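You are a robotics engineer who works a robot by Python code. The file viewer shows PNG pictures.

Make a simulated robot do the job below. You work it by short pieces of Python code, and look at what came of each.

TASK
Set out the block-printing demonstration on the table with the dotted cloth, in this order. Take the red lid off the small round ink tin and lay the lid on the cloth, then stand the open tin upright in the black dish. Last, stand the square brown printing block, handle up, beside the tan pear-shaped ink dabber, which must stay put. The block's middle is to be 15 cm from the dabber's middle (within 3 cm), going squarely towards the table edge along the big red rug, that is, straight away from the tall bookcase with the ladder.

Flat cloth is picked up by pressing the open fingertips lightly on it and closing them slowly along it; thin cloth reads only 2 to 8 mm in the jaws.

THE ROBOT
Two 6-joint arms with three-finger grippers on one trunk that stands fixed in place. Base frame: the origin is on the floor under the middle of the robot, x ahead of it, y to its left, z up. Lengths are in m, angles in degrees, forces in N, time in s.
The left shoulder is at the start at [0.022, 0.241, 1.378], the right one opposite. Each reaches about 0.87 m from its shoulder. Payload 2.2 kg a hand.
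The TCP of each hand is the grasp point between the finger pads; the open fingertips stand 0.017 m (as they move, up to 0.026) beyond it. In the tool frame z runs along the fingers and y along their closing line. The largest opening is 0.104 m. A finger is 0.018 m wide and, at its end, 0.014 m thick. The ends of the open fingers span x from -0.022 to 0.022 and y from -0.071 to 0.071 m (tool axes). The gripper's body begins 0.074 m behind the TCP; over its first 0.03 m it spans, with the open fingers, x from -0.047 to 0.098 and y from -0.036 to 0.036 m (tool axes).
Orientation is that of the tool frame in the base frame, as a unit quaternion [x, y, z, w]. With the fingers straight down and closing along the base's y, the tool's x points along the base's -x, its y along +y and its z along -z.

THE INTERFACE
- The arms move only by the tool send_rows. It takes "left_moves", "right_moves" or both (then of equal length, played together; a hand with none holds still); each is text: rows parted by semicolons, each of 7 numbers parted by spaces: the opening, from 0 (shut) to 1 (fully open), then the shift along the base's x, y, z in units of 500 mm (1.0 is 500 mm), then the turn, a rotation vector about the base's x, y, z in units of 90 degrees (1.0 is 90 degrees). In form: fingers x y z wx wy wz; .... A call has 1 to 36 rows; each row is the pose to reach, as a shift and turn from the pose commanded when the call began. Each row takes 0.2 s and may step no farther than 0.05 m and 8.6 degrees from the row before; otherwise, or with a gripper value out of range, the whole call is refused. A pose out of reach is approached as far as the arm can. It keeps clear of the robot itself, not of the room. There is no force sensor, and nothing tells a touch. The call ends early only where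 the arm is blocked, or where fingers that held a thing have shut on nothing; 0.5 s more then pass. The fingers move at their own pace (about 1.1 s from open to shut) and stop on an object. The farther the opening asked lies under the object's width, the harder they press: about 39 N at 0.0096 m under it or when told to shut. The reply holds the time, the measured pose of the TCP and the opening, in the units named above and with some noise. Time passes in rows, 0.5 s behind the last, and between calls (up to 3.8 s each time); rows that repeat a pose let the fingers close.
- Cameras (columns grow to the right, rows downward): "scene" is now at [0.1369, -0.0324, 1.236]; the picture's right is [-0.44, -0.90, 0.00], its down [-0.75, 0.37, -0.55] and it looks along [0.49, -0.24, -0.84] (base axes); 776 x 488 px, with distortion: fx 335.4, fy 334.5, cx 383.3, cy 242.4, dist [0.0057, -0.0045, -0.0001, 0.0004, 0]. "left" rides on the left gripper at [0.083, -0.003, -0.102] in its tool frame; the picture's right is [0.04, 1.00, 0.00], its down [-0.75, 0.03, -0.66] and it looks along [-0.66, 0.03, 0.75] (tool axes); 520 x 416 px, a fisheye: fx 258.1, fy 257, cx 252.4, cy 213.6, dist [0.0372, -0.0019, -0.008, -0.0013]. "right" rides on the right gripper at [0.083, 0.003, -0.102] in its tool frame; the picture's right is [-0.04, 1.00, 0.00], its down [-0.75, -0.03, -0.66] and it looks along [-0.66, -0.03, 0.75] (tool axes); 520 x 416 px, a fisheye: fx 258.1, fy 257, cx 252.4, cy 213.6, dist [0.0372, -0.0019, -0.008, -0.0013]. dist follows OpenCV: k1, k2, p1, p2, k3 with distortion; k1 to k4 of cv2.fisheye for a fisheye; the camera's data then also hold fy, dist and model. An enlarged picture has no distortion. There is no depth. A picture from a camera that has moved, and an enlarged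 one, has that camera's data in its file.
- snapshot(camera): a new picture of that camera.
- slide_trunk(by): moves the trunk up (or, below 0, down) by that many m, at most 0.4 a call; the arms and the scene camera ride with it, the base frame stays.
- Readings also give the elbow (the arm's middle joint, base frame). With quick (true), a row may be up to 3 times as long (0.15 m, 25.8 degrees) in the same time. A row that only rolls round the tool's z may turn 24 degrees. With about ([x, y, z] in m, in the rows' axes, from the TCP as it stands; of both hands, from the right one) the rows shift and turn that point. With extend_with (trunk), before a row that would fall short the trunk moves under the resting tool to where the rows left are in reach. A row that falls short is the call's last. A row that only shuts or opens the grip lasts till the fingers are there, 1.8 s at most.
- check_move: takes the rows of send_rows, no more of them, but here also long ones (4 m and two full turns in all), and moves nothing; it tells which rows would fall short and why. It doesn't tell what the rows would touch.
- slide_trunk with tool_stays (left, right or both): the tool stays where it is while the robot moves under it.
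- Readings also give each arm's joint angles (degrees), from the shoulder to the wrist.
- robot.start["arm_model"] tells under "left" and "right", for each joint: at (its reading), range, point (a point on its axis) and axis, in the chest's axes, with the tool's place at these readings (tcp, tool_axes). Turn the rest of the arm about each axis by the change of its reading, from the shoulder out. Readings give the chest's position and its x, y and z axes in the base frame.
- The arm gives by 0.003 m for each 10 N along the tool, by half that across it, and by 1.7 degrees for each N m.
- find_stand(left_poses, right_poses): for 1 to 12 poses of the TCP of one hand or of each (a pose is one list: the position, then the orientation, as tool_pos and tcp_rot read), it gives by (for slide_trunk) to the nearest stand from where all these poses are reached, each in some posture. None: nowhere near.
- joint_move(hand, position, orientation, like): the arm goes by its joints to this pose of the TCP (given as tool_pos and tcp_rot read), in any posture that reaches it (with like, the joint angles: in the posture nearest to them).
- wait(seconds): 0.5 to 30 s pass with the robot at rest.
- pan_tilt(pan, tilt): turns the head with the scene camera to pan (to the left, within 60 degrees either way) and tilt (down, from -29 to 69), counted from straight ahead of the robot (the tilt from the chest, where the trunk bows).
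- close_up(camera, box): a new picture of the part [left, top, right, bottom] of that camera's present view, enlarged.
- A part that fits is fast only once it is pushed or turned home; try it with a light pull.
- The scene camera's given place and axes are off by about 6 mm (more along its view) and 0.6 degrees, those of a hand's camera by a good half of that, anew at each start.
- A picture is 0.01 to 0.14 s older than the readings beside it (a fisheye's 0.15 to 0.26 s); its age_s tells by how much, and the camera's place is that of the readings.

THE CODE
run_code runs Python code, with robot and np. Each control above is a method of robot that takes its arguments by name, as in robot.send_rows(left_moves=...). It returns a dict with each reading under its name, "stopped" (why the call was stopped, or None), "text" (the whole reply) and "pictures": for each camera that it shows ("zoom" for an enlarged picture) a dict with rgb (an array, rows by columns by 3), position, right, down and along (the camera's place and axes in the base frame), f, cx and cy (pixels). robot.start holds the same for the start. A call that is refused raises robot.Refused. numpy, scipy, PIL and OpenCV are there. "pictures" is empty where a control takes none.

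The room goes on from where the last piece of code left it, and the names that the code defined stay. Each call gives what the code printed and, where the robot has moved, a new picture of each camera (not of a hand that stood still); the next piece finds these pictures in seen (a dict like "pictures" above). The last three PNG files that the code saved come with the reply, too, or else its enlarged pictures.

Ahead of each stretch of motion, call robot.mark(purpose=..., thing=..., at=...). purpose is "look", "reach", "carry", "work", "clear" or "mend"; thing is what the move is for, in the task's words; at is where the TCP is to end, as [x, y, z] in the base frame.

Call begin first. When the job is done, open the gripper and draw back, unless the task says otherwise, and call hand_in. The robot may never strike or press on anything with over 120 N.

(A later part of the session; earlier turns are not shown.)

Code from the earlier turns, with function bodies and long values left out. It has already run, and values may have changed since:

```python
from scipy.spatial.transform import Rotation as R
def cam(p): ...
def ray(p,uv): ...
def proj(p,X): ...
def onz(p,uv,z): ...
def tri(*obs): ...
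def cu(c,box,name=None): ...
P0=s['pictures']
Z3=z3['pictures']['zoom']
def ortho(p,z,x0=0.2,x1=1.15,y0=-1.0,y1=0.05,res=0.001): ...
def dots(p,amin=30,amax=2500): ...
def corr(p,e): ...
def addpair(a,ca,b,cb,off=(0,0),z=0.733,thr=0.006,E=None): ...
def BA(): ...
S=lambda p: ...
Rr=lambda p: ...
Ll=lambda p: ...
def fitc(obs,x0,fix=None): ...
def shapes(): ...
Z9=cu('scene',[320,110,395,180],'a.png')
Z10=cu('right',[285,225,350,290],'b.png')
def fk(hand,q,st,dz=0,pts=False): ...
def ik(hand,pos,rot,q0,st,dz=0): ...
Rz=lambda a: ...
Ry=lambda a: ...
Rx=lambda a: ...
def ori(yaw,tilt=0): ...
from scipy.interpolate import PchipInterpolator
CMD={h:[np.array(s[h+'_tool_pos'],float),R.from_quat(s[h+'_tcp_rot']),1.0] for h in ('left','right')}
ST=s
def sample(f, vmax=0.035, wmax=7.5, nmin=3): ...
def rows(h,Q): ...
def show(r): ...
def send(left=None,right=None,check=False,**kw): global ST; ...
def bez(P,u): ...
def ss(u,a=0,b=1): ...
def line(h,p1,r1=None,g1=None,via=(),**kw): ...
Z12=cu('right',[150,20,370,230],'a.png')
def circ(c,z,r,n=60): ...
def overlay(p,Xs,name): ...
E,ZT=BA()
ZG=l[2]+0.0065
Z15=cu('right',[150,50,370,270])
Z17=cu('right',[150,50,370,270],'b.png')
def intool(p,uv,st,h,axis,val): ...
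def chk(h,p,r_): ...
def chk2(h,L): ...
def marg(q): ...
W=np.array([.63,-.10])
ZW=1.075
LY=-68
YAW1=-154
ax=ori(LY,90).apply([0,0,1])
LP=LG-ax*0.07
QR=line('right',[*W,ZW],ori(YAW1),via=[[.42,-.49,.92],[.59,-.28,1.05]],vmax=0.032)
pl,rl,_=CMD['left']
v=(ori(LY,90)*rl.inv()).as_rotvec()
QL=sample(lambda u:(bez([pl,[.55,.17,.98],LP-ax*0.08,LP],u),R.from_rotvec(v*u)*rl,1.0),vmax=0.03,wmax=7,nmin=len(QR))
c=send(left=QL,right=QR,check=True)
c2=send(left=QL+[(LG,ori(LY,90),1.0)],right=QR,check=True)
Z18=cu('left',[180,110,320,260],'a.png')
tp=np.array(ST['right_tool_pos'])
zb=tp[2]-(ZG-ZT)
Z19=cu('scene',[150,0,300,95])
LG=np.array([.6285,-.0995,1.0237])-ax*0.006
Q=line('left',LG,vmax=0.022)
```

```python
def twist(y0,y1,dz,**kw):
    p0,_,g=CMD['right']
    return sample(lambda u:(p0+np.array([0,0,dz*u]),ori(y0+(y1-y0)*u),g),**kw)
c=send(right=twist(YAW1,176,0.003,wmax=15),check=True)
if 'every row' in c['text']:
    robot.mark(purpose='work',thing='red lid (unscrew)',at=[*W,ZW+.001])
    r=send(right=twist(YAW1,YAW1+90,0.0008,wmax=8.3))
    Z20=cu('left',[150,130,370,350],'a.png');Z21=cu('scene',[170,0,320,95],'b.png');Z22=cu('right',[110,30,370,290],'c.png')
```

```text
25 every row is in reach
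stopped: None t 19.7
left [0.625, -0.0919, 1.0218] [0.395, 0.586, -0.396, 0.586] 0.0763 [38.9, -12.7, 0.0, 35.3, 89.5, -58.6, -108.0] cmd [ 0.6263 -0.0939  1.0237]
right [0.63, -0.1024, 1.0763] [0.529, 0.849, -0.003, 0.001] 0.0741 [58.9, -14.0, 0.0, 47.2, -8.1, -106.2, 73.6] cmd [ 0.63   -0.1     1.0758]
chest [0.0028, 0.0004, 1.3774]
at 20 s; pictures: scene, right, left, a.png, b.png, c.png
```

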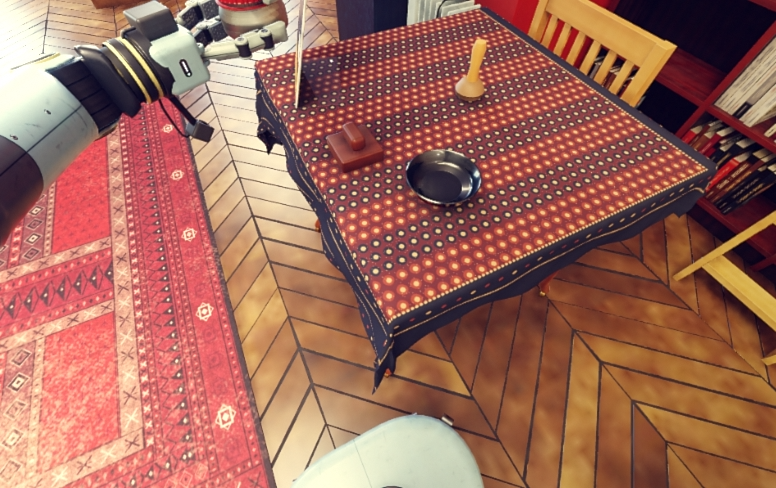

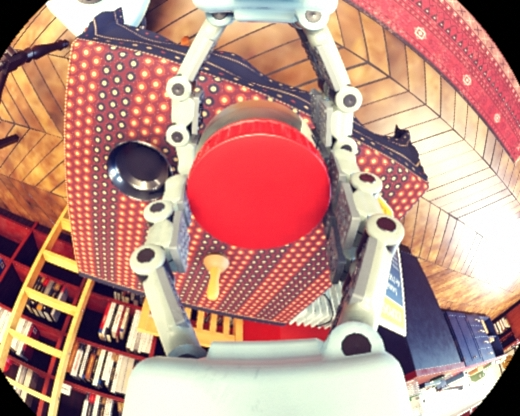

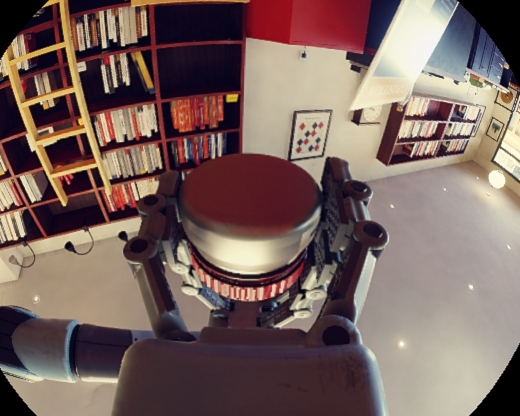

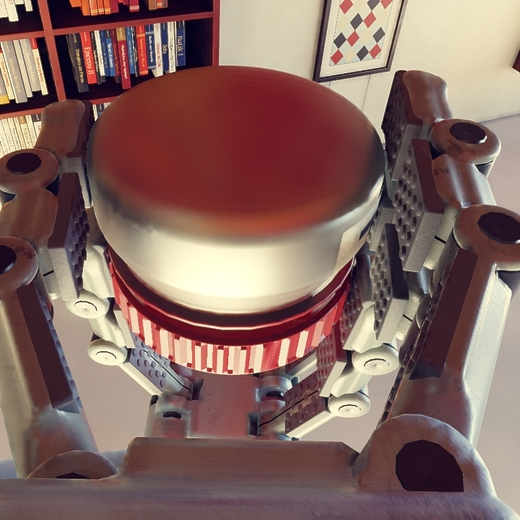

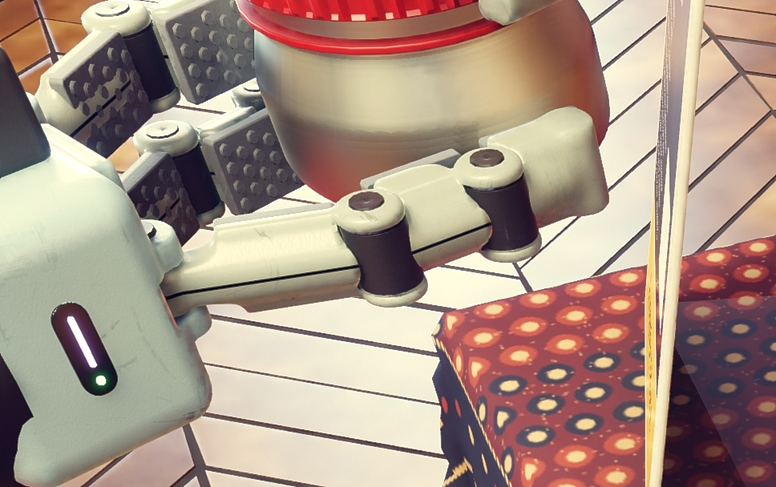

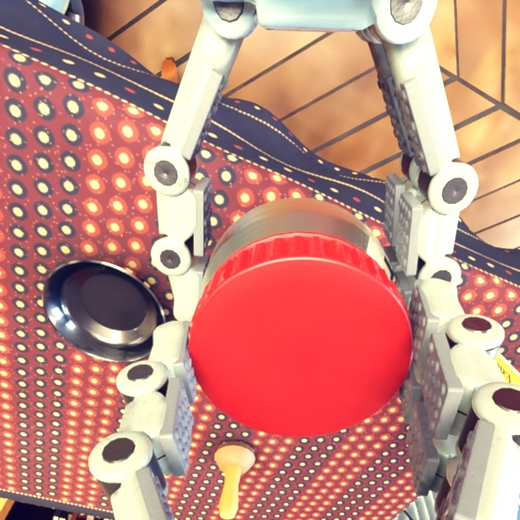

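```python
p0=CMD['right'][0].copy();g=CMD['right'][2];y0=YAW1+90;y1=176
f=lambda u:(p0+ax*0.0045*ss(u,0,.3)+np.array([0,0,0.0035*u]),ori(y0+(y1-y0)*u),g)
robot.mark(purpose='work',thing='red lid (unscrew)',at=f(1)[0].tolist())
try: r=send(right=sample(f,wmax=14))
except robot.Refused as e:
    print('refused',e);r=send(right=sample(f,wmax=8.3))
Z20=cu('left',[150,130,370,350],'a.png');Z21=cu('scene',[170,0,320,95],'b.png');Z22=cu('right',[110,30,370,290],'c.png')
```

```text
stopped: None t 24.0
left [0.626, -0.0937, 1.0233] [0.395, 0.588, -0.396, 0.584] 0.0763 [39.2, -12.9, 0.0, 35.1, 89.1, -58.5, -107.7] cmd [ 0.6263 -0.0939  1.0237]
right [0.6308, -0.1046, 1.0818] [0.999, -0.033, 0.0, 0.0] 0.0741 [59.2, -13.6, 0.0, 47.4, -7.3, -106.8, -166.6] cmd [ 0.6317 -0.1042  1.0793]
chest [0.0026, 0.0005, 1.3774]
at 24 s; pictures: scene, right, left, a.png, b.png, c.png
```

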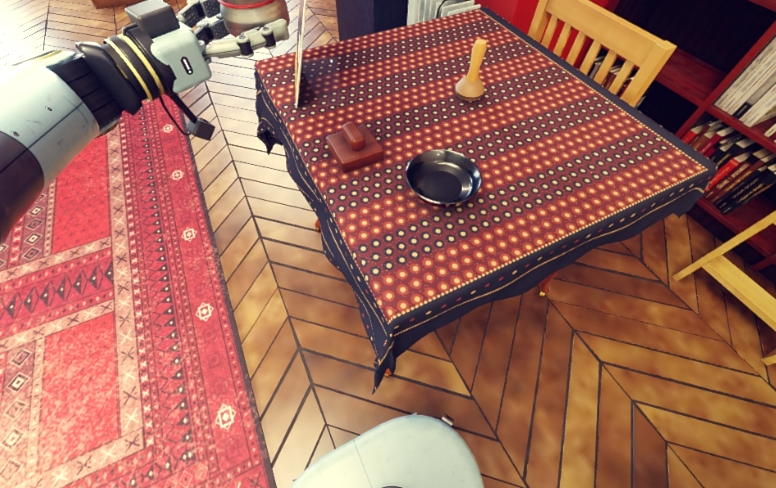

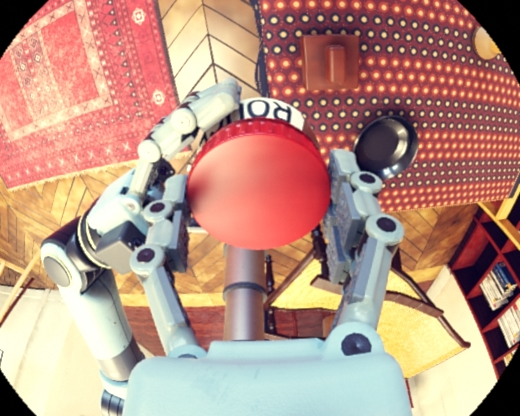

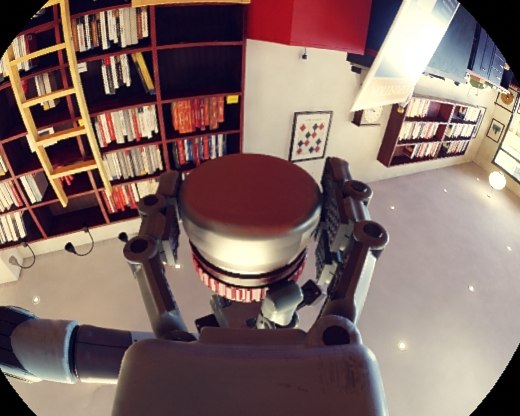

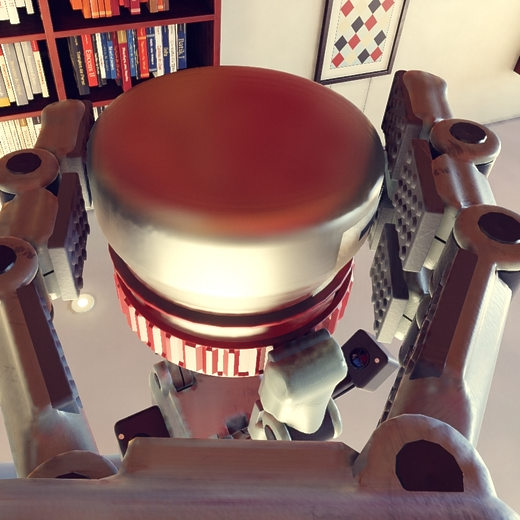

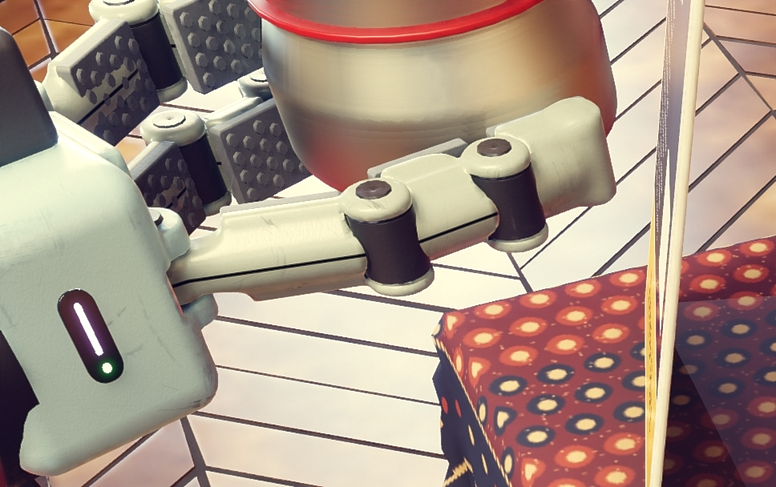

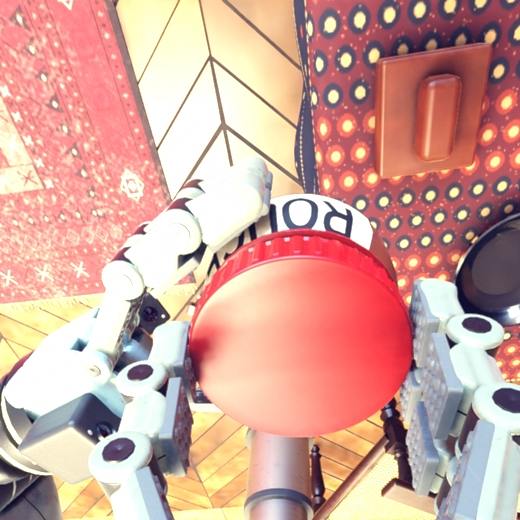

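```python
p=CMD['right'][0]+[0,0,0.006]
robot.mark(purpose='work',thing='red lid (lift off)',at=p.tolist())
r=send(right=line('right',p,vmax=0.004))
print(r['right_tool_pos'][2]-r['left_tool_pos'][2])
Z20=cu('left',[150,130,370,350],'a.png')
```

```text
stopped: None t 25.2
left [0.626, -0.0939, 1.0229] [0.396, 0.587, -0.396, 0.584] 0.0763 [39.2, -12.9, 0.0, 35.1, 89.0, -58.5, -107.7] cmd [ 0.6263 -0.0939  1.0237]
right [0.6308, -0.1049, 1.0863] [0.999, -0.034, 0.001, -0.001] 0.0741 [59.4, -13.6, 0.0, 48.0, -7.2, -107.5, -166.6] cmd [ 0.6317 -0.1042  1.0853]
chest [0.0028, 0.0003, 1.3774]
0.06340000000000012
at 25 s; pictures: scene, right, left, a.png
```

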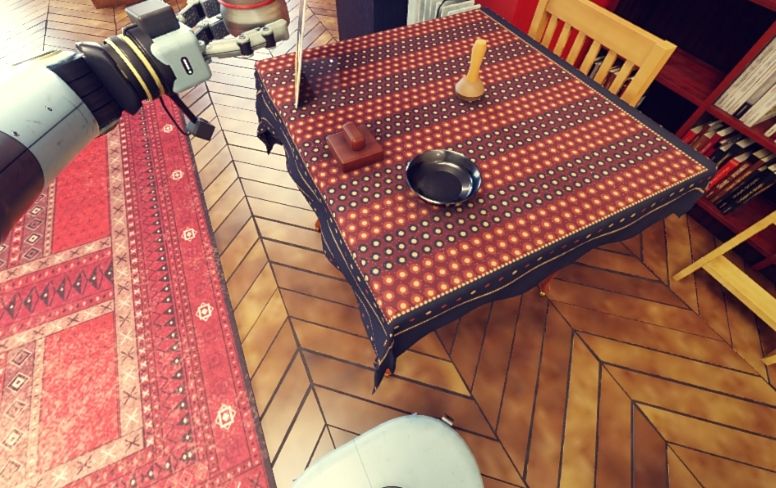

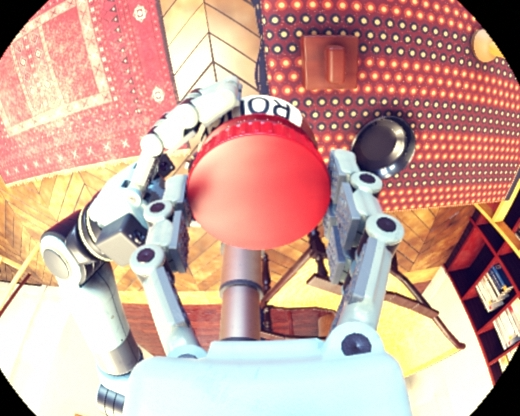

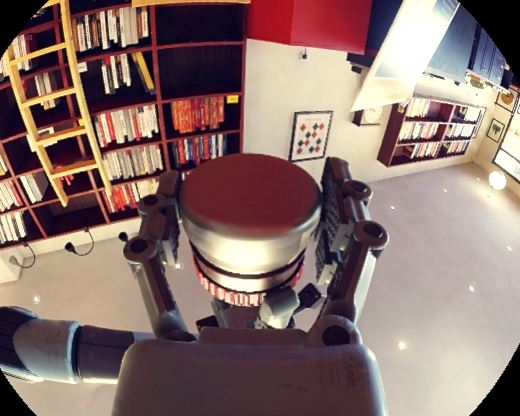

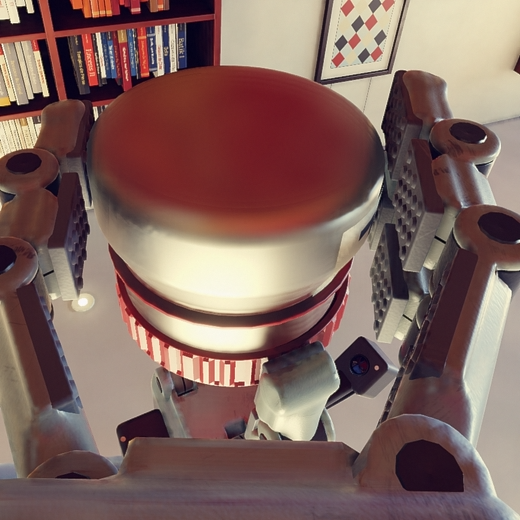

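```python
print(addpair(Z15,'right',Z12,'right',z=ZT,E=E,thr=0.004),addpair(Z17,'right',Z3,'right',z=ZT,E=E,thr=0.004))
E,ZT=BA()
LID=np.array([.39,-.228]);ZLID=0.7635
p0=CMD['right'][0].copy();g=CMD['right'][2]
def spl(P):
    P=np.array(P,float);d=np.r_[0,np.cumsum(np.linalg.norm(np.diff(P,axis=0),axis=1))];return PchipInterpolator(d/d[-1],P)
sp=spl([p0,p0+[0,0,.016],p0+[0,-.035,.027],[.615,-.205,1.085],[.52,-.228,.96],[.405,-.228,.835],[*LID,.79],[*LID,ZLID]])
def sample2(f,vfun,wmax=8,nmin=3):
    U=np.linspace(0,1,601);Q=[f(u) for u in U]
    c=np.array([max(np.linalg.norm(b[0]-a[0])/vfun(u),np.degrees((b[1]*a[1].inv()).magnitude())/wmax,1e-6) for u,a,b in zip(U,Q,Q[1:])])
    L=np.r_[0,np.cumsum(c)];n=max(nmin,int(np.ceil(L[-1])))
    return [f(u) for u in np.interp(np.arange(1,n+1)/n*L[-1],L,U)]
Q=sample2(lambda u:(sp(u),ori(176-46*ss(u,.06,.9)),g),lambda u:np.interp(u,[0,.04,.2,.8,.96,1],[.007,.012,.036,.036,.012,.005]))
print([q[0].round(3).tolist() for q in Q])
c=send(right=Q,check=True)
if 'every row' in c['text']:
    robot.mark(purpose='carry',thing='red lid, onto the cloth',at=[*LID,ZLID])
    r=send(right=Q)
    u=proj(S(P0['scene']),[*LID,.75])[0]
    Z23=cu('scene',[int(u[0]-60),int(u[1]-50),int(u[0]+60),int(u[1]+35)],'a.png');Z20=cu('left',[150,130,370,350],'b.png')
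```

```text
21 14
{'scene': [0.0041, 0.0015, 0.0137, 0.3197, 0.505, 0.0628], 'right': [-0.0031, -0.0012, 0.0001, 0.0803, 0.0297, 0.1528], 'left': [0.0003, 0.0023, -0.0029, 0.1279, -0.2115, -0.2163]} 0.7394481249235506 0.0023318418524493375
[0.00025, 0.00018, 0.0002, 0.00018, 0.00019, 0.00017, 0.00015, 0.00071, 0.00068, 0.0023, 0.00082]
[[0.632, -0.104, 1.093], [0.632, -0.104, 1.102], [0.632, -0.115, 1.108], [0.632, -0.132, 1.112], [0.631, -0.153, 1.111], [0.626, -0.178, 1.103], [0.615, -0.205, 1.085], [0.596, -0.215, 1.058], [0.575, -0.222, 1.03], [0.554, -0.226, 1.002], [0.532, -0.228, 0.974], [0.509, -0.228, 0.947], [0.483, -0.228, 0.923], [0.457, -0.228, 0.899], [0.432, -0.228, 0.874], [0.411, -0.228, 0.846], [0.399, -0.228, 0.823], [0.392, -0.228, 0.804], [0.39, -0.228, 0.789], [0.39, -0.228, 0.778], [0.39, -0.228, 0.769], [0.39, -0.228, 0.764]]
22 every row is in reach
stopped: None t 30.0
left [0.6257, -0.0939, 1.0231] [0.398, 0.586, -0.397, 0.584] 0.0763 [39.1, -12.9, 0.0, 35.2, 89.1, -58.6, -107.9] cmd [ 0.6263 -0.0939  1.0237]
right [0.3892, -0.2284, 0.7662] [0.907, -0.421, -0.001, -0.001] 0.0741 [4.4, -1.7, 0.0, 80.7, -1.6, -84.6, -130.0] cmd [ 0.39   -0.228   0.7635]
chest [0.0026, 0.0003, 1.3774]
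at 30 s; pictures: scene, right, left, a.png, b.png
```

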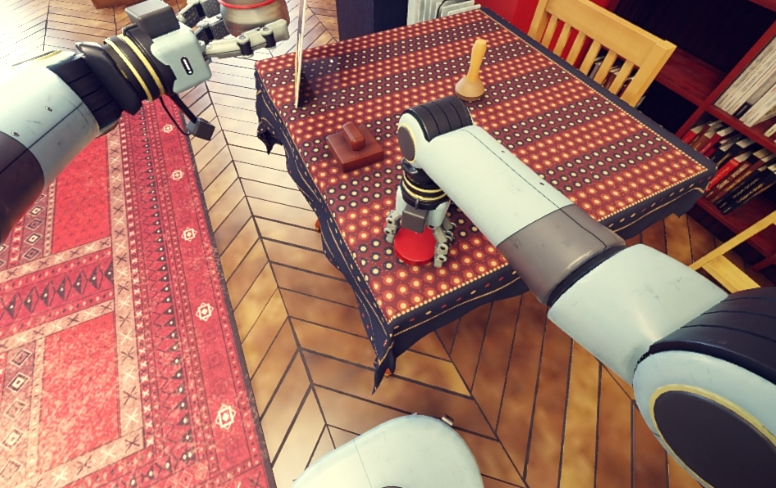

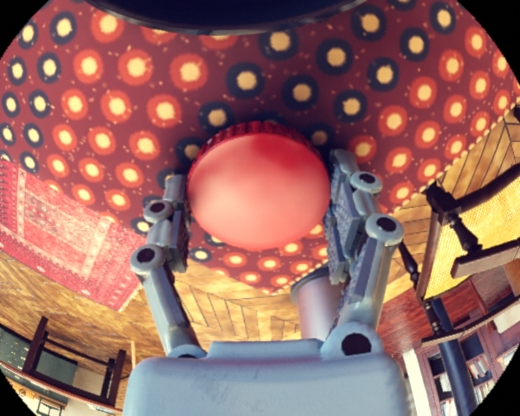

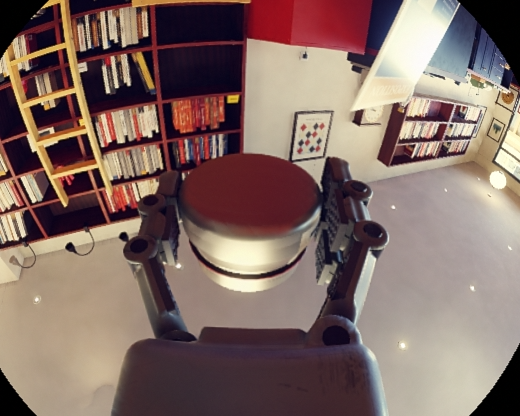

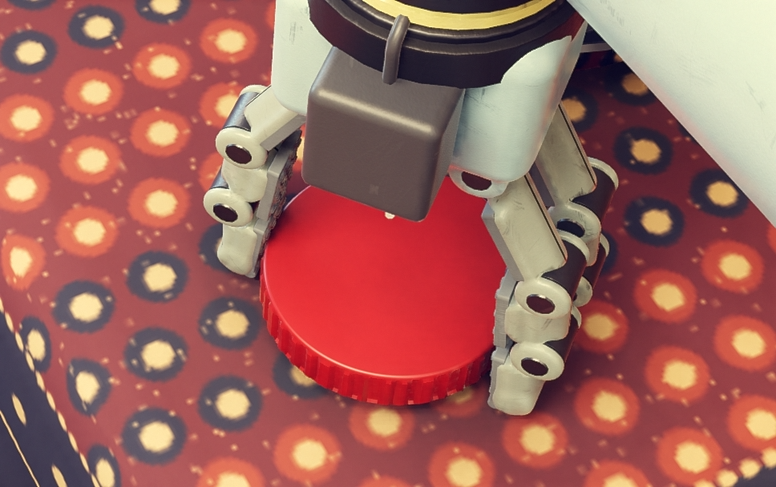

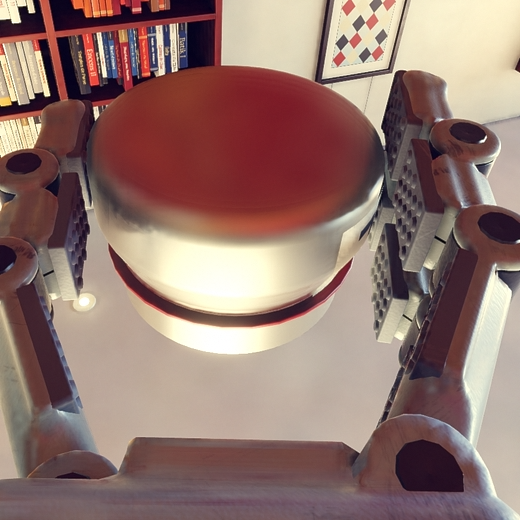

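```python
p0=CMD['right'][0].copy();r0=CMD['right'][1]
T2=np.array([.6313,-.1044]);H=np.r_[T2,1.108]
sp=spl([p0+[0,0,.002],[*LID,.795],[.405,-.228,.84],[.52,-.222,.965],[.61,-.205,1.085],[.628,-.16,1.112],H])
Q=sample2(lambda u:(sp(u),ori(130-18*ss(u,.06,.9)),0.92),lambda u:np.interp(u,[0,.12,.75,1],[.012,.038,.038,.012]))
c=send(right=Q,check=True)
if 'every row' in c['text']:
    robot.mark(purpose='clear',thing='red lid',at=(p0+[0,0,.002]).tolist())
    send(right=[(p0+[0,0,.002],r0,0.92)])
    robot.mark(purpose='reach',thing='open ink tin',at=H.tolist())
    r=send(right=Q)
    Z24=cu('right',[130,30,390,290],'a.png');Z20=cu('left',[150,130,370,350],'b.png')
```

```text
17 every row is in reach
stopped: None t 30.8
left [0.6258, -0.0937, 1.0231] [0.397, 0.586, -0.396, 0.585] 0.0763 [39.1, -12.8, 0.0, 35.1, 89.1, -58.6, -107.9] cmd [ 0.6263 -0.0939  1.0237]
right [0.3887, -0.2284, 0.7667] [0.907, -0.421, -0.001, -0.001] 0.0957 [4.3, -1.7, 0.0, 80.9, -1.6, -84.7, -130.0] cmd [ 0.39   -0.228   0.7655]
chest [0.0026, 0.0004, 1.3774]
stopped: None t 34.6
left [0.6257, -0.0936, 1.0231] [0.396, 0.586, -0.396, 0.586] 0.0763 [39.1, -12.9, 0.0, 35.1, 89.1, -58.6, -107.9] cmd [ 0.6263 -0.0939  1.0237]
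right [0.6319, -0.1059, 1.1076] [0.828, -0.56, 0.002, 0.001] 0.0957 [61.1, -13.7, 0.0, 48.7, -7.4, -109.9, -102.4] cmd [ 0.6313 -0.1044  1.108 ]
chest [0.0026, 0.0008, 1.3774]
at 35 s; pictures: scene, right, left, a.png, b.png
```

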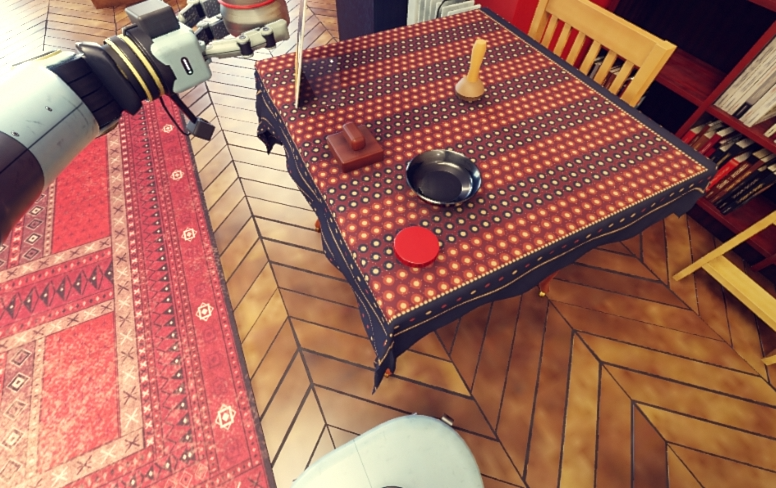

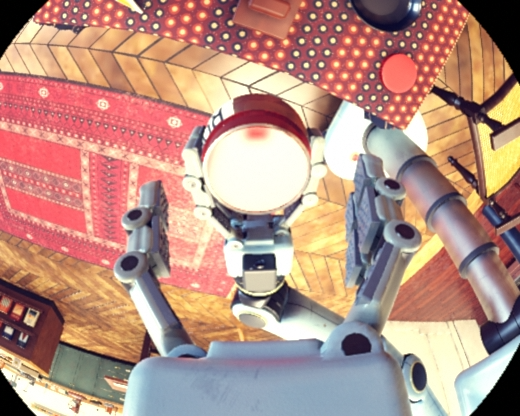

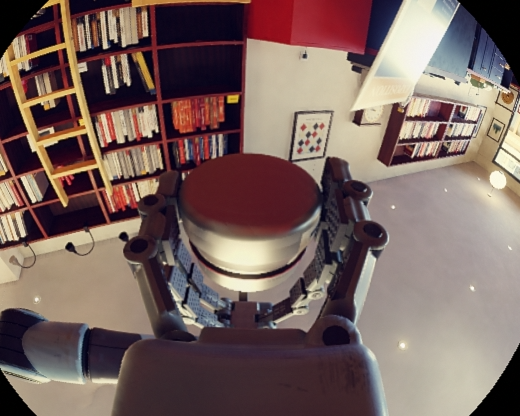

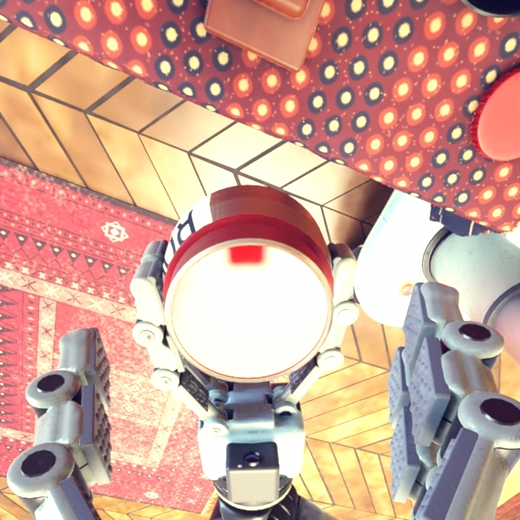

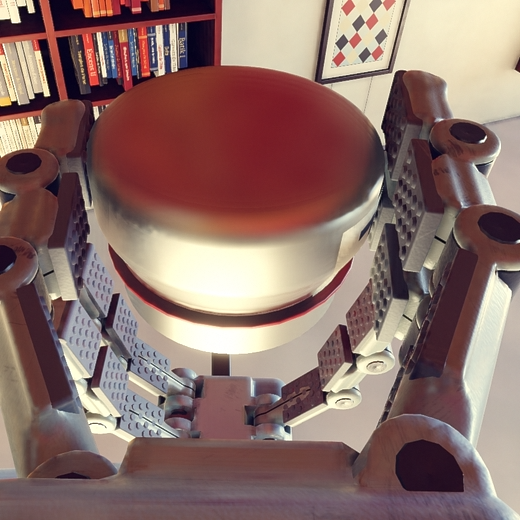

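```python
Z25=cu('right',[195,95,320,220],'a.png')
top=[(165,312),(175,275),(205,249),(248,238),(295,250),(325,280),(333,312),(320,348),(290,373),(250,382),(210,374),(178,348)]
f1=fitc([(Rr(Z24),top),(Ll(Z20),[(135,308),(160,333),(195,349),(232,353),(275,346),(305,331),(328,308)])],[.63,-.105,1.068,.034]);print(f1)
for z in (1.066,1.068,1.070): print(fitc([(Rr(Z24),top)],[.63,-.105,1.068,.034],{2:z}))
```

```text
(array([ 0.6283, -0.1022,  1.0679,  0.0349]), np.float64(0.0007))
(array([ 0.6281, -0.101 ,  1.066 ,  0.0353]), np.float64(0.0005))
(array([ 0.6286, -0.1022,  1.068 ,  0.0348]), np.float64(0.0005))
(array([ 0.6291, -0.1033,  1.07  ,  0.0343]), np.float64(0.0005))
at 35 s; pictures: a.png
```

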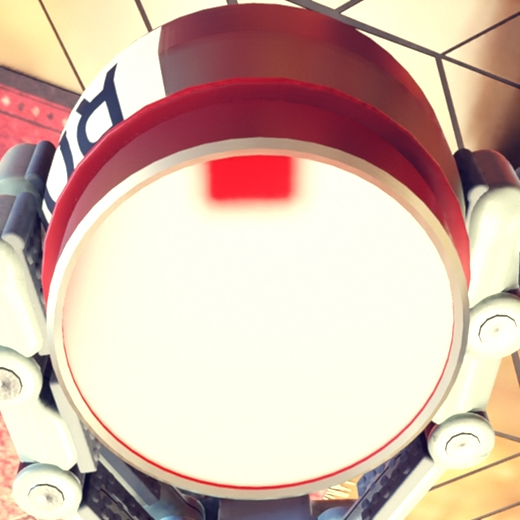

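```python
G2=np.array([.6297,-.1032,1.0795])
robot.mark(purpose='reach',thing='open ink tin',at=G2.tolist())
Q=line('right',G2,vmax=0.014);Q.append((Q[-1][0],Q[-1][1],0.55))
r=send(right=Q)
Z24=cu('right',[130,50,390,310],'a.png');Z20=cu('left',[150,130,370,350],'b.png');Z21=cu('scene',[170,0,320,95],'c.png')
```

```text
stopped: None t 36.7
left [0.6256, -0.0937, 1.0232] [0.396, 0.586, -0.396, 0.586] 0.0763 [39.1, -12.8, 0.0, 35.2, 89.1, -58.6, -107.9] cmd [ 0.6263 -0.0939  1.0237]
right [0.6304, -0.1032, 1.08] [0.828, -0.56, 0.002, 0.0] 0.0675 [58.7, -13.9, 0.0, 48.1, -7.7, -106.9, -102.3] cmd [ 0.6297 -0.1032  1.0795]
chest [0.0027, 0.0004, 1.3774]
at 37 s; pictures: scene, right, left, a.png, b.png, c.png
```

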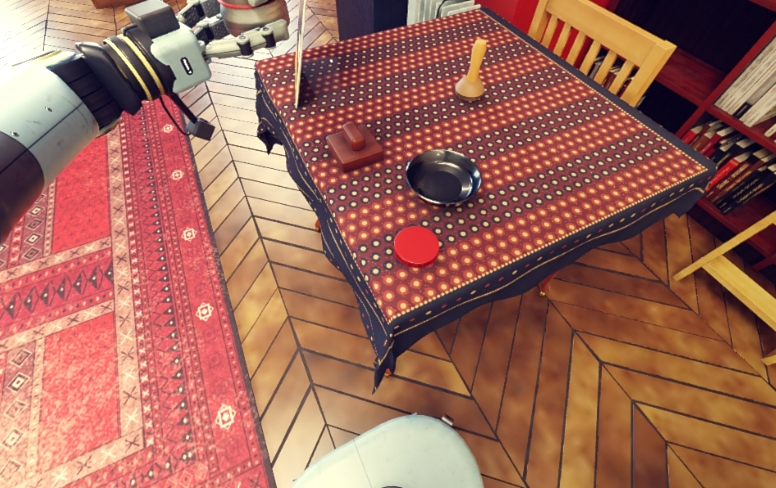

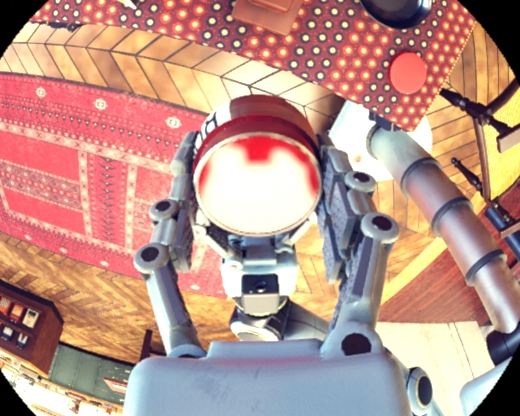

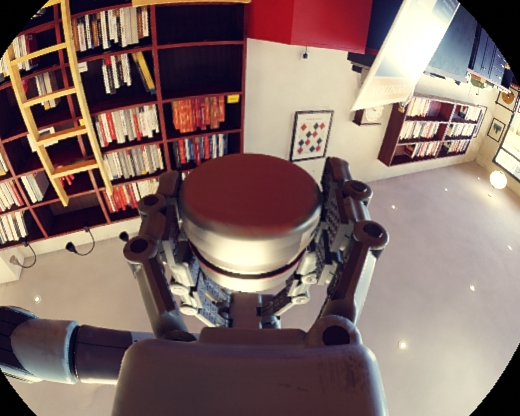

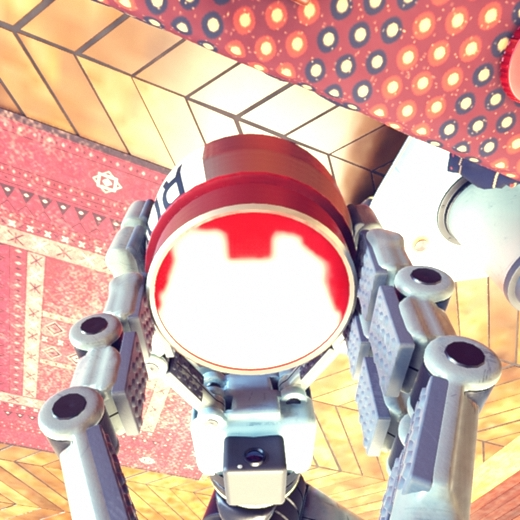

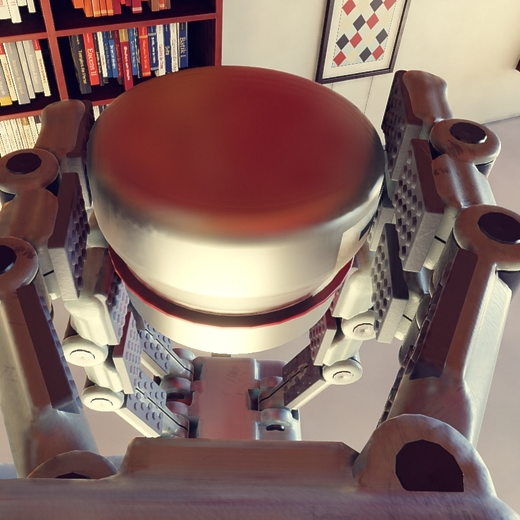

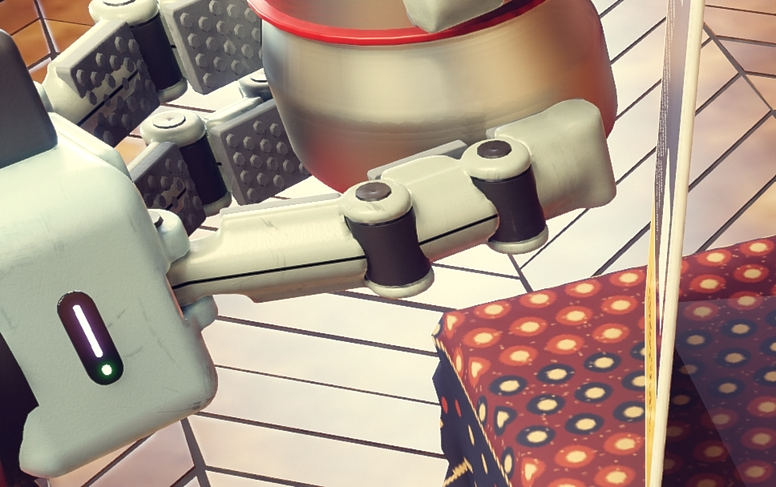

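```python
shapes()
DISH=np.array([.490,-.3400])
pl,rl,_=CMD['left'];p0=CMD['right'][0].copy();g=CMD['right'][2]
HD=np.r_[DISH,.835]
QR=sample(lambda u:(bez([p0,p0+[.005,-.15,0],[*DISH,.96],HD],u),ori(112-72*ss(u,.1,1)),g),vmax=0.028)
QL=line('left',[.555,.08,1.0237],g1=1.0,vmax=0.022);QL=[(a,b,1.0) for a,b,_ in QL]
c=send(left=QL,right=QR,check=True)
if 'every row' in c['text']:
    robot.mark(purpose='clear',thing='ink tin (left hand lets go)',at=pl.tolist())
    r=send(left=[(pl,rl,1.0)])
    if not r['stopped'] and r['right_finger_gap']>0.06:
        robot.mark(purpose='carry',thing='open ink tin, into the black dish',at=HD.tolist())
        r=send(left=QL,right=QR)
        Z26=cu('right',[110,10,410,310],'a.png');Z27=cu('scene',[380,115,520,215],'b.png')
```

```text
lid top (array([ 0.4109, -0.5013,  0.7952,  0.0376]), np.float64(0.001))
lid bottom (array([ 0.4109, -0.5013,  0.7751,  0.0372]), np.float64(0.0006))
shoulder (array([ 0.4109, -0.5013,  0.7604,  0.0401]), np.float64(0.0016))
base (array([ 0.4109, -0.5013,  0.742 ,  0.039 ]), np.float64(0.0006))
dish rim (array([ 0.4909, -0.3409,  0.7752,  0.0699]), np.float64(0.0012))
dish floor (array([ 0.4903, -0.341 ,  0.7482,  0.0397]), np.float64(0.0011))
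dabber top (array([ 0.7208, -0.5622,  0.8652]), [0.0001, 0.0001])
block (array([ 0.6106, -0.1888,  0.7666]), [0.0007, 0.0013, 0.0012]) (array([ 0.6097, -0.2752,  0.7663]), [0.0003, 0.0002, 0.0002]) (array([ 0.6938, -0.1869,  0.7689]), [0.0013, 0.0009, 0.0007]) (array([ 0.6966, -0.2742,  0.767 ]), [0.0001, 0.0001])
18 every row is in reach
stopped: None t 37.5
left [0.6255, -0.0932, 1.0236] [0.397, 0.586, -0.397, 0.584] 0.1035 [39.0, -12.8, 0.0, 35.5, 89.0, -58.6, -107.6] cmd [ 0.6263 -0.0939  1.0237]
right [0.6288, -0.1025, 1.0788] [0.828, -0.56, 0.001, 0.001] 0.0675 [58.7, -13.9, 0.0, 48.0, -7.7, -106.9, -102.3] cmd [ 0.6297 -0.1032  1.0795]
chest [0.0027, 0.0004, 1.3774]
stopped: None t 42.3
left [0.5547, 0.0796, 1.024] [0.397, 0.586, -0.396, 0.585] 0.1035 [19.0, 4.3, 0.0, 69.8, 94.6, -69.7, -91.6] cmd [0.555  0.08   1.0237]
right [0.49, -0.3408, 0.8357] [-0.342, 0.94, 0.0, 0.0] 0.0675 [21.8, 11.7, 0.0, 68.7, 11.0, -90.4, -44.1] cmd [ 0.49  -0.34   0.835]
chest [0.0025, 0.0003, 1.3774]
at 42 s; pictures: scene, right, left, a.png, b.png
```

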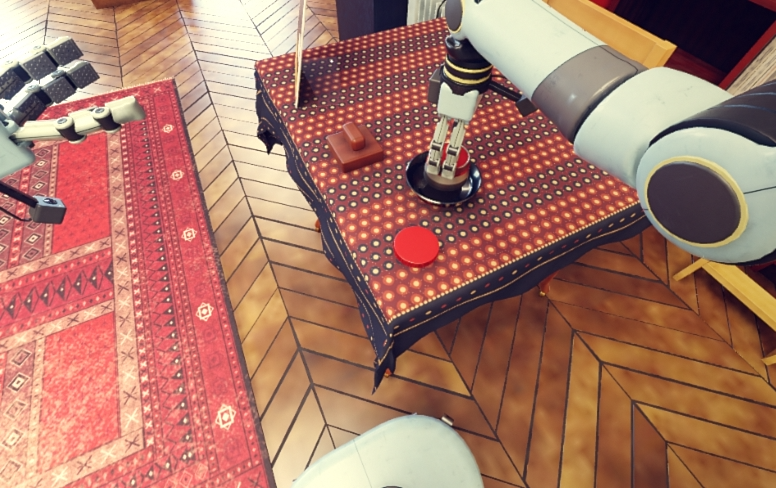

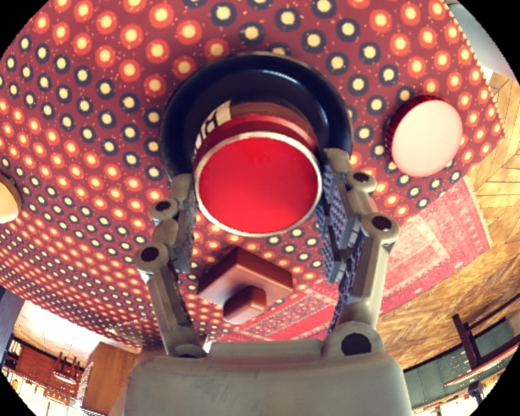

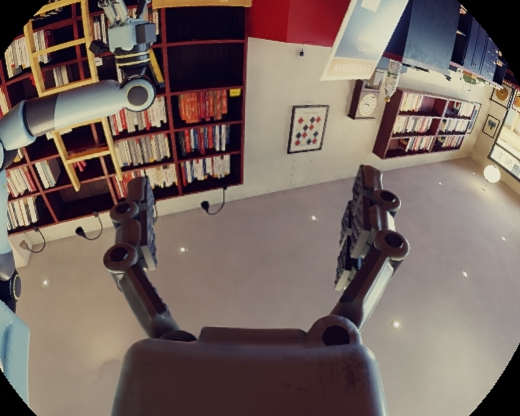

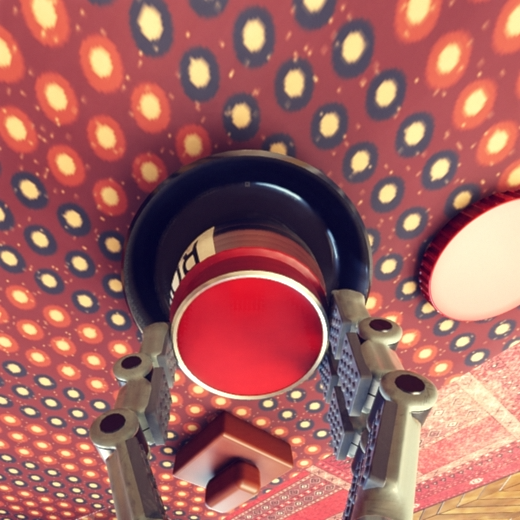

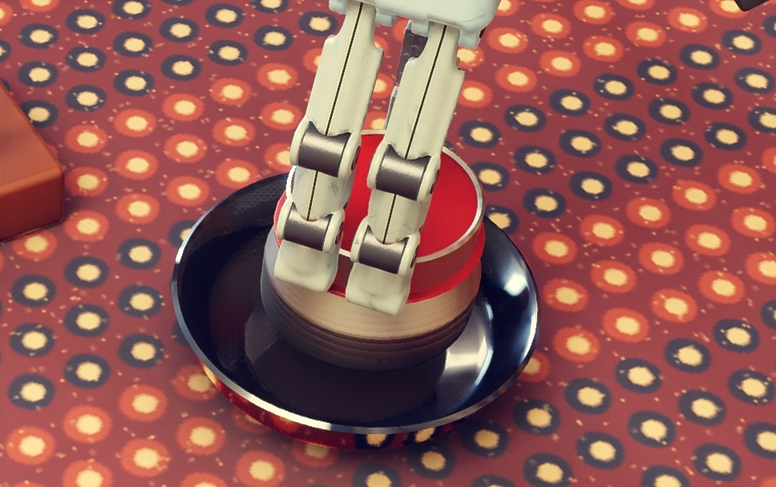

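```python
rimR=[(122,265),(135,218),(180,172),(245,150),(310,166),(355,210),(372,265),(133,315)]
rimS=[(171,277),(186,235),(225,195),(275,174),(515,245),(538,295),(527,355),(470,408),(390,431),(300,421),(220,378),(183,325)]
tinR=[(171,332),(185,298),(215,277),(250,270),(290,279),(320,305),(329,335),(315,370),(285,392),(248,399),(210,390),(183,366)]
tinS=[(450,150),(475,178),(484,208),(472,240),(440,258),(372,129)]
d_=fitc([(Rr(Z26),rimR),(S(Z27),rimS)],[.49,-.34,.775,.07]);t_=fitc([(Rr(Z26),tinR),(S(Z27),tinS)],[.49,-.34,.825,.035])
print(d_,t_)
off=d_[0][:2]-t_[0][:2];print(off)
if np.linalg.norm(off)<0.005:
    PD=np.r_[DISH+off,.809]
    robot.mark(purpose='carry',thing='open ink tin, into the black dish',at=PD.tolist())
    r=send(right=line('right',PD,via=[[*PD[:2],.825]],vmax=0.009))
    Z27=cu('scene',[380,115,520,215],'b.png')
```

```text
(array([ 0.4893, -0.3391,  0.778 ,  0.0693]), np.float64(0.0016)) (array([ 0.4854, -0.3418,  0.8268,  0.0341]), np.float64(0.0013))
[0.0039 0.0027]
stopped: None t 44.3
left [0.5542, 0.0798, 1.0243] [0.397, 0.586, -0.396, 0.585] 0.1035 [19.0, 4.3, 0.0, 69.8, 94.6, -69.7, -91.7] cmd [0.555  0.08   1.0237]
right [0.4939, -0.3373, 0.8102] [-0.341, 0.94, 0.0, 0.002] 0.0675 [23.3, 10.7, 0.0, 61.9, 9.9, -85.1, -44.9] cmd [ 0.4939 -0.3373  0.809 ]
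chest [0.0017, -0.0007, 1.3777]
at 44 s; pictures: scene, right, left, b.png
```

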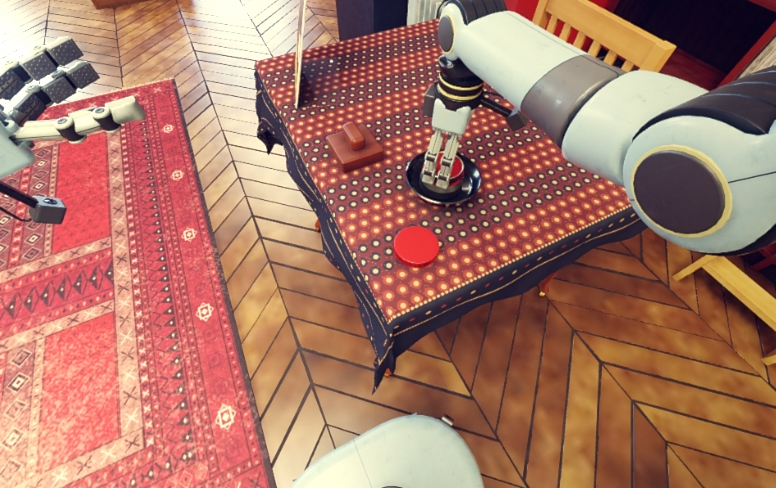

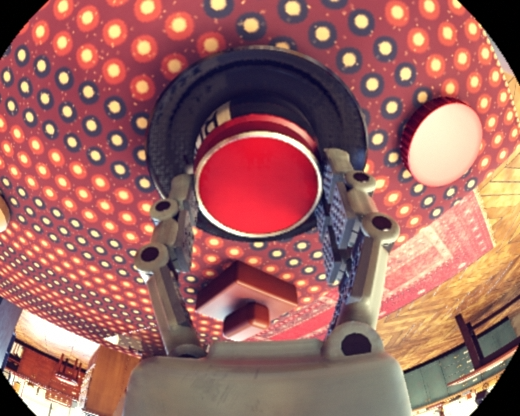

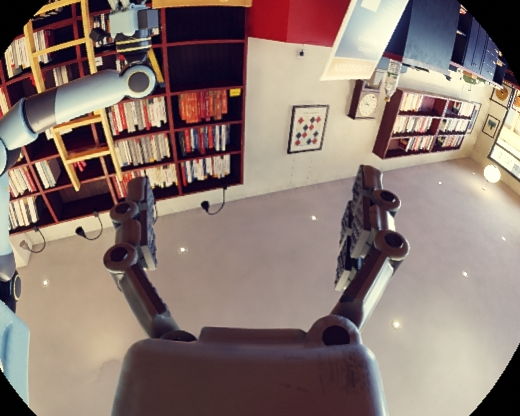

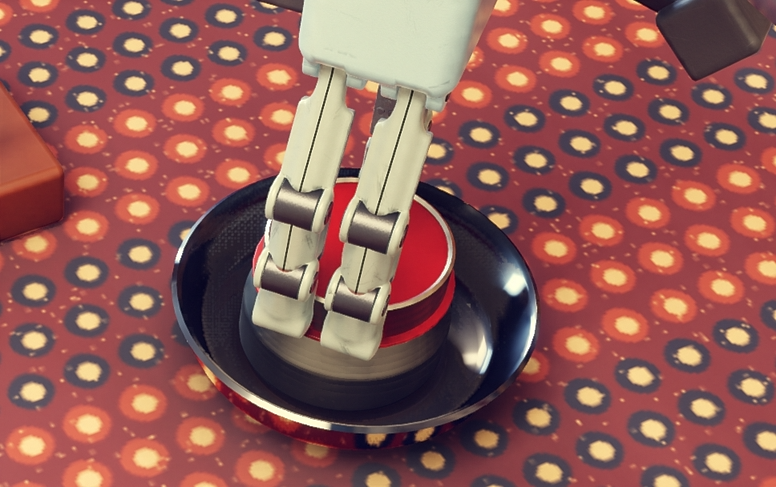

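```python
print('block from above',onz(Rr(Z22),np.array([(378,57),(492,43),(476,164),(379,179)],float),0.769).round(4))
BLK=np.array([.652,-.231]);TILT=22
rb=ori(0,TILT);az=rb.apply([0,0,1])
BG=np.r_[BLK[0]-0.006,BLK[1],.8065];BP=BG-az*0.06
for dz in (-.2,-.22,-.24,-.26):
    print(dz,[ik('right',p,rb,[40,0,0,60,0,-80,0],ST,dz) for p in (BP,[.716,-.412,.8065])])
p0,r0,g=CMD['right'];p1=p0-[0,0,.0012]
v=(rb*r0.inv()).as_rotvec()
Q=sample(lambda u:(bez([p1,p1+[0,0,.09],[.56,-.27,.90],BP],u),R.from_rotvec(v*ss(u,.12,1))*r0,0.88-0.28*ss(u,.3,.8)),vmax=0.026)
c=send(right=Q,check=True)
if 'every row' in c['text']:
    robot.mark(purpose='clear',thing='open ink tin',at=p1.tolist())
    r=send(right=[(p1,r0,g),(p1,r0,0.88)])
    robot.mark(purpose='reach',thing='printing block',at=BP.tolist())
    r=send(right=Q)
    Z27=cu('scene',[380,115,520,215],'a.png');Z28=cu('right',[160,50,360,250],'b.png')
```

```text
block from above [[ 0.6972 -0.1831  0.769 ]
 [ 0.6962 -0.2733  0.769 ]
 [ 0.609  -0.2781  0.769 ]
 [ 0.6058 -0.1877  0.769 ]]
-0.2 [(array([ 38.1,  -1.5,   0. ,  82.6,  -1.5, -98.3,   0.2]), 0.0), (array([ 66. ,  15.1,   0. ,  17.1,  12.3, -62.3, -16.3]), 0.0)]
-0.22 [(array([  39.7,   -1.5,    0. ,   83.8,   -1.5, -101.1,    0.2]), 0.0), (array([ 63.3,  15.4,   0. ,  26.1,  12.5, -68.5, -14.8]), 0.0)]
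-0.24 [(array([ 4.130e+01, -1.500e+00,  0.000e+00,  8.480e+01, -1.500e+00,
       -1.037e+02,  1.000e-01]), 0.0), (array([ 62.6,  15.7,   0. ,  31. ,  12.5, -72.7, -14. ]), 0.0)]
-0.26 [(array([ 4.310e+01, -1.600e+00,  0.000e+00,  8.560e+01, -1.500e+00,
       -1.063e+02,  1.000e-01]), 0.0), (array([ 62.7,  15.9,   0. ,  34.5,  12.4, -76.2, -13.4]), 0.0)]
11 every row is in reach
stopped: None t 45.2
left [0.5545, 0.0798, 1.0241] [0.397, 0.585, -0.397, 0.585] 0.1035 [19.0, 4.3, 0.0, 69.8, 94.6, -69.7, -91.6] cmd [0.555  0.08   1.0237]
right [0.4945, -0.3371, 0.807] [-0.341, 0.94, 0.0, 0.0] 0.0917 [23.5, 10.6, 0.0, 61.1, 9.8, -84.4, -45.0] cmd [ 0.4939 -0.3373  0.8078]
chest [0.0021, -0.0007, 1.3776]
stopped: None t 48.0
left [0.5545, 0.0798, 1.024] [0.396, 0.586, -0.396, 0.585] 0.1035 [19.0, 4.3, 0.0, 69.8, 94.6, -69.7, -91.6] cmd [0.555  0.08   1.0237]
right [0.6238, -0.2311, 0.8623] [-0.002, 0.982, -0.001, 0.189] 0.0625 [32.3, -1.1, 0.0, 55.8, -1.2, -65.8, 0.5] cmd [ 0.6235 -0.231   0.8621]
chest [0.003, 0.0003, 1.3782]
at 48 s; pictures: scene, right, left, a.png, b.png
```

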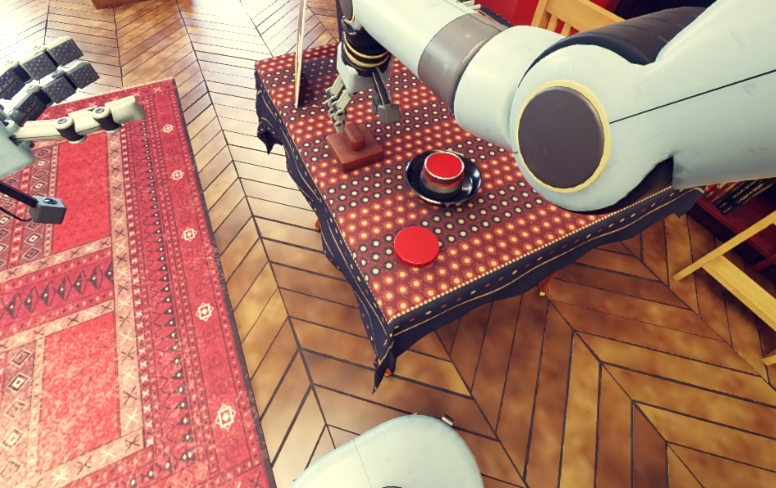

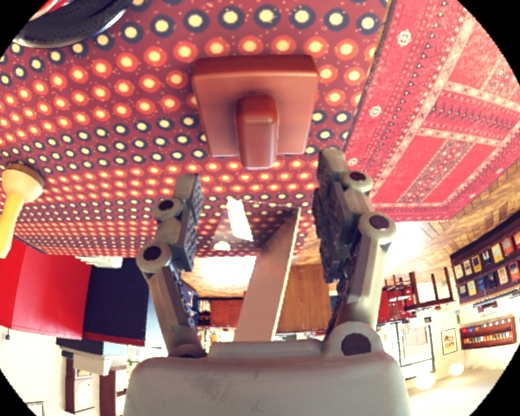

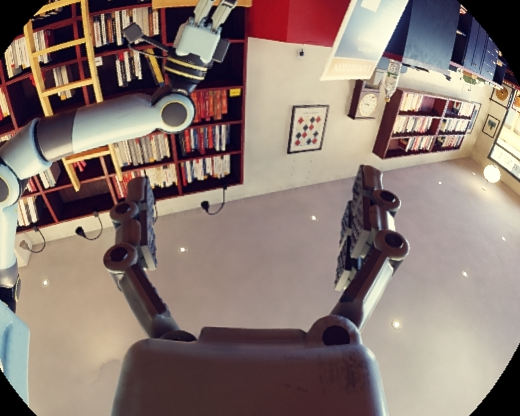

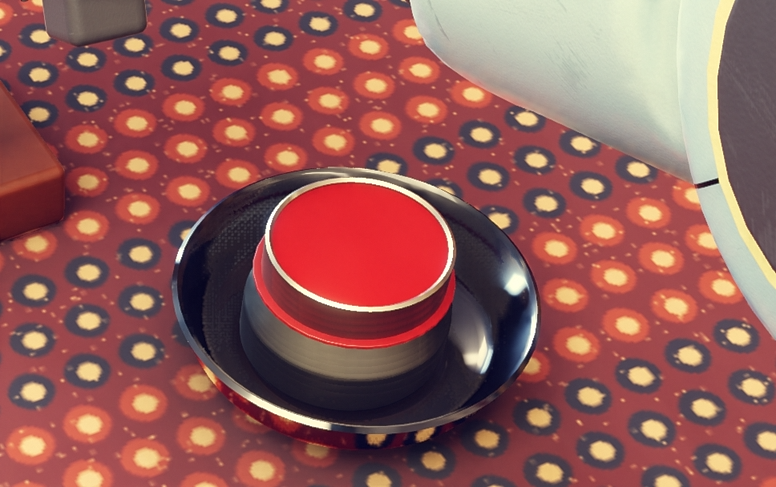

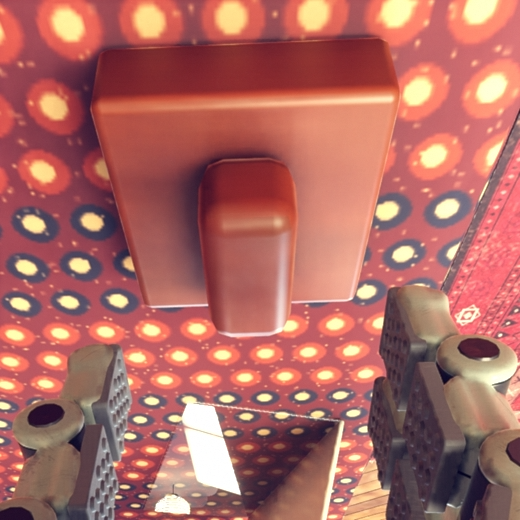

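```python
cs=[tri((Rr(Z28),a),(S(Z9),b),(Rr(Z10),c)) for a,b,c in [((396,98),(289,368),(407,145)),((95,108),(567,278),(110,154)),((353,299),(176,184),(359,324)),((145,305),(441,103),(92,331))]]
for c in cs: print(c)
print('centre',np.mean([c[0] for c in cs],0))
print('on z',onz(Rr(Z28),np.array([(396,98),(95,108),(353,299),(145,305)],float),.768).round(4))
print('handle top near',tri((Rr(Z28),(250,226)),(S(Z9),(392,196)),(Rr(Z10),(267,268))),'far',tri((Rr(Z28),(252,336)),(S(Z9),(322,90)),(Rr(Z10),(246,374))))
Z29=cu('right',[0,150,70,270],'a.png')
print(robot.find_stand(right_poses=[[*BG,*rb.as_quat()],[.716,-.412,.8065,*rb.as_quat()]])['text'])
```

```text
(array([ 0.6062, -0.1885,  0.7702]), [0.0009, 0.0005, 0.0008])
(array([ 0.6076, -0.275 ,  0.7679]), [0.0018, 0.0006, 0.0016])
(array([ 0.6922, -0.1881,  0.7698]), [0.0015, 0.0005, 0.0011])
(array([ 0.6934, -0.2751,  0.7684]), [0.0019, 0.0009, 0.0011])
centre [ 0.64985  -0.231675  0.769075]
on z [[ 0.6066 -0.1876  0.768 ]
 [ 0.6056 -0.274   0.768 ]
 [ 0.6922 -0.1872  0.768 ]
 [ 0.6911 -0.2753  0.768 ]]
handle top near (array([ 0.6287, -0.2313,  0.7957]), [0.0024, 0.0013, 0.0014]) far (array([ 0.6802, -0.2315,  0.7962]), [0.0016, 0.0006, 0.0011])
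by: -0.3
at 48 s; pictures: scene, a.png
```

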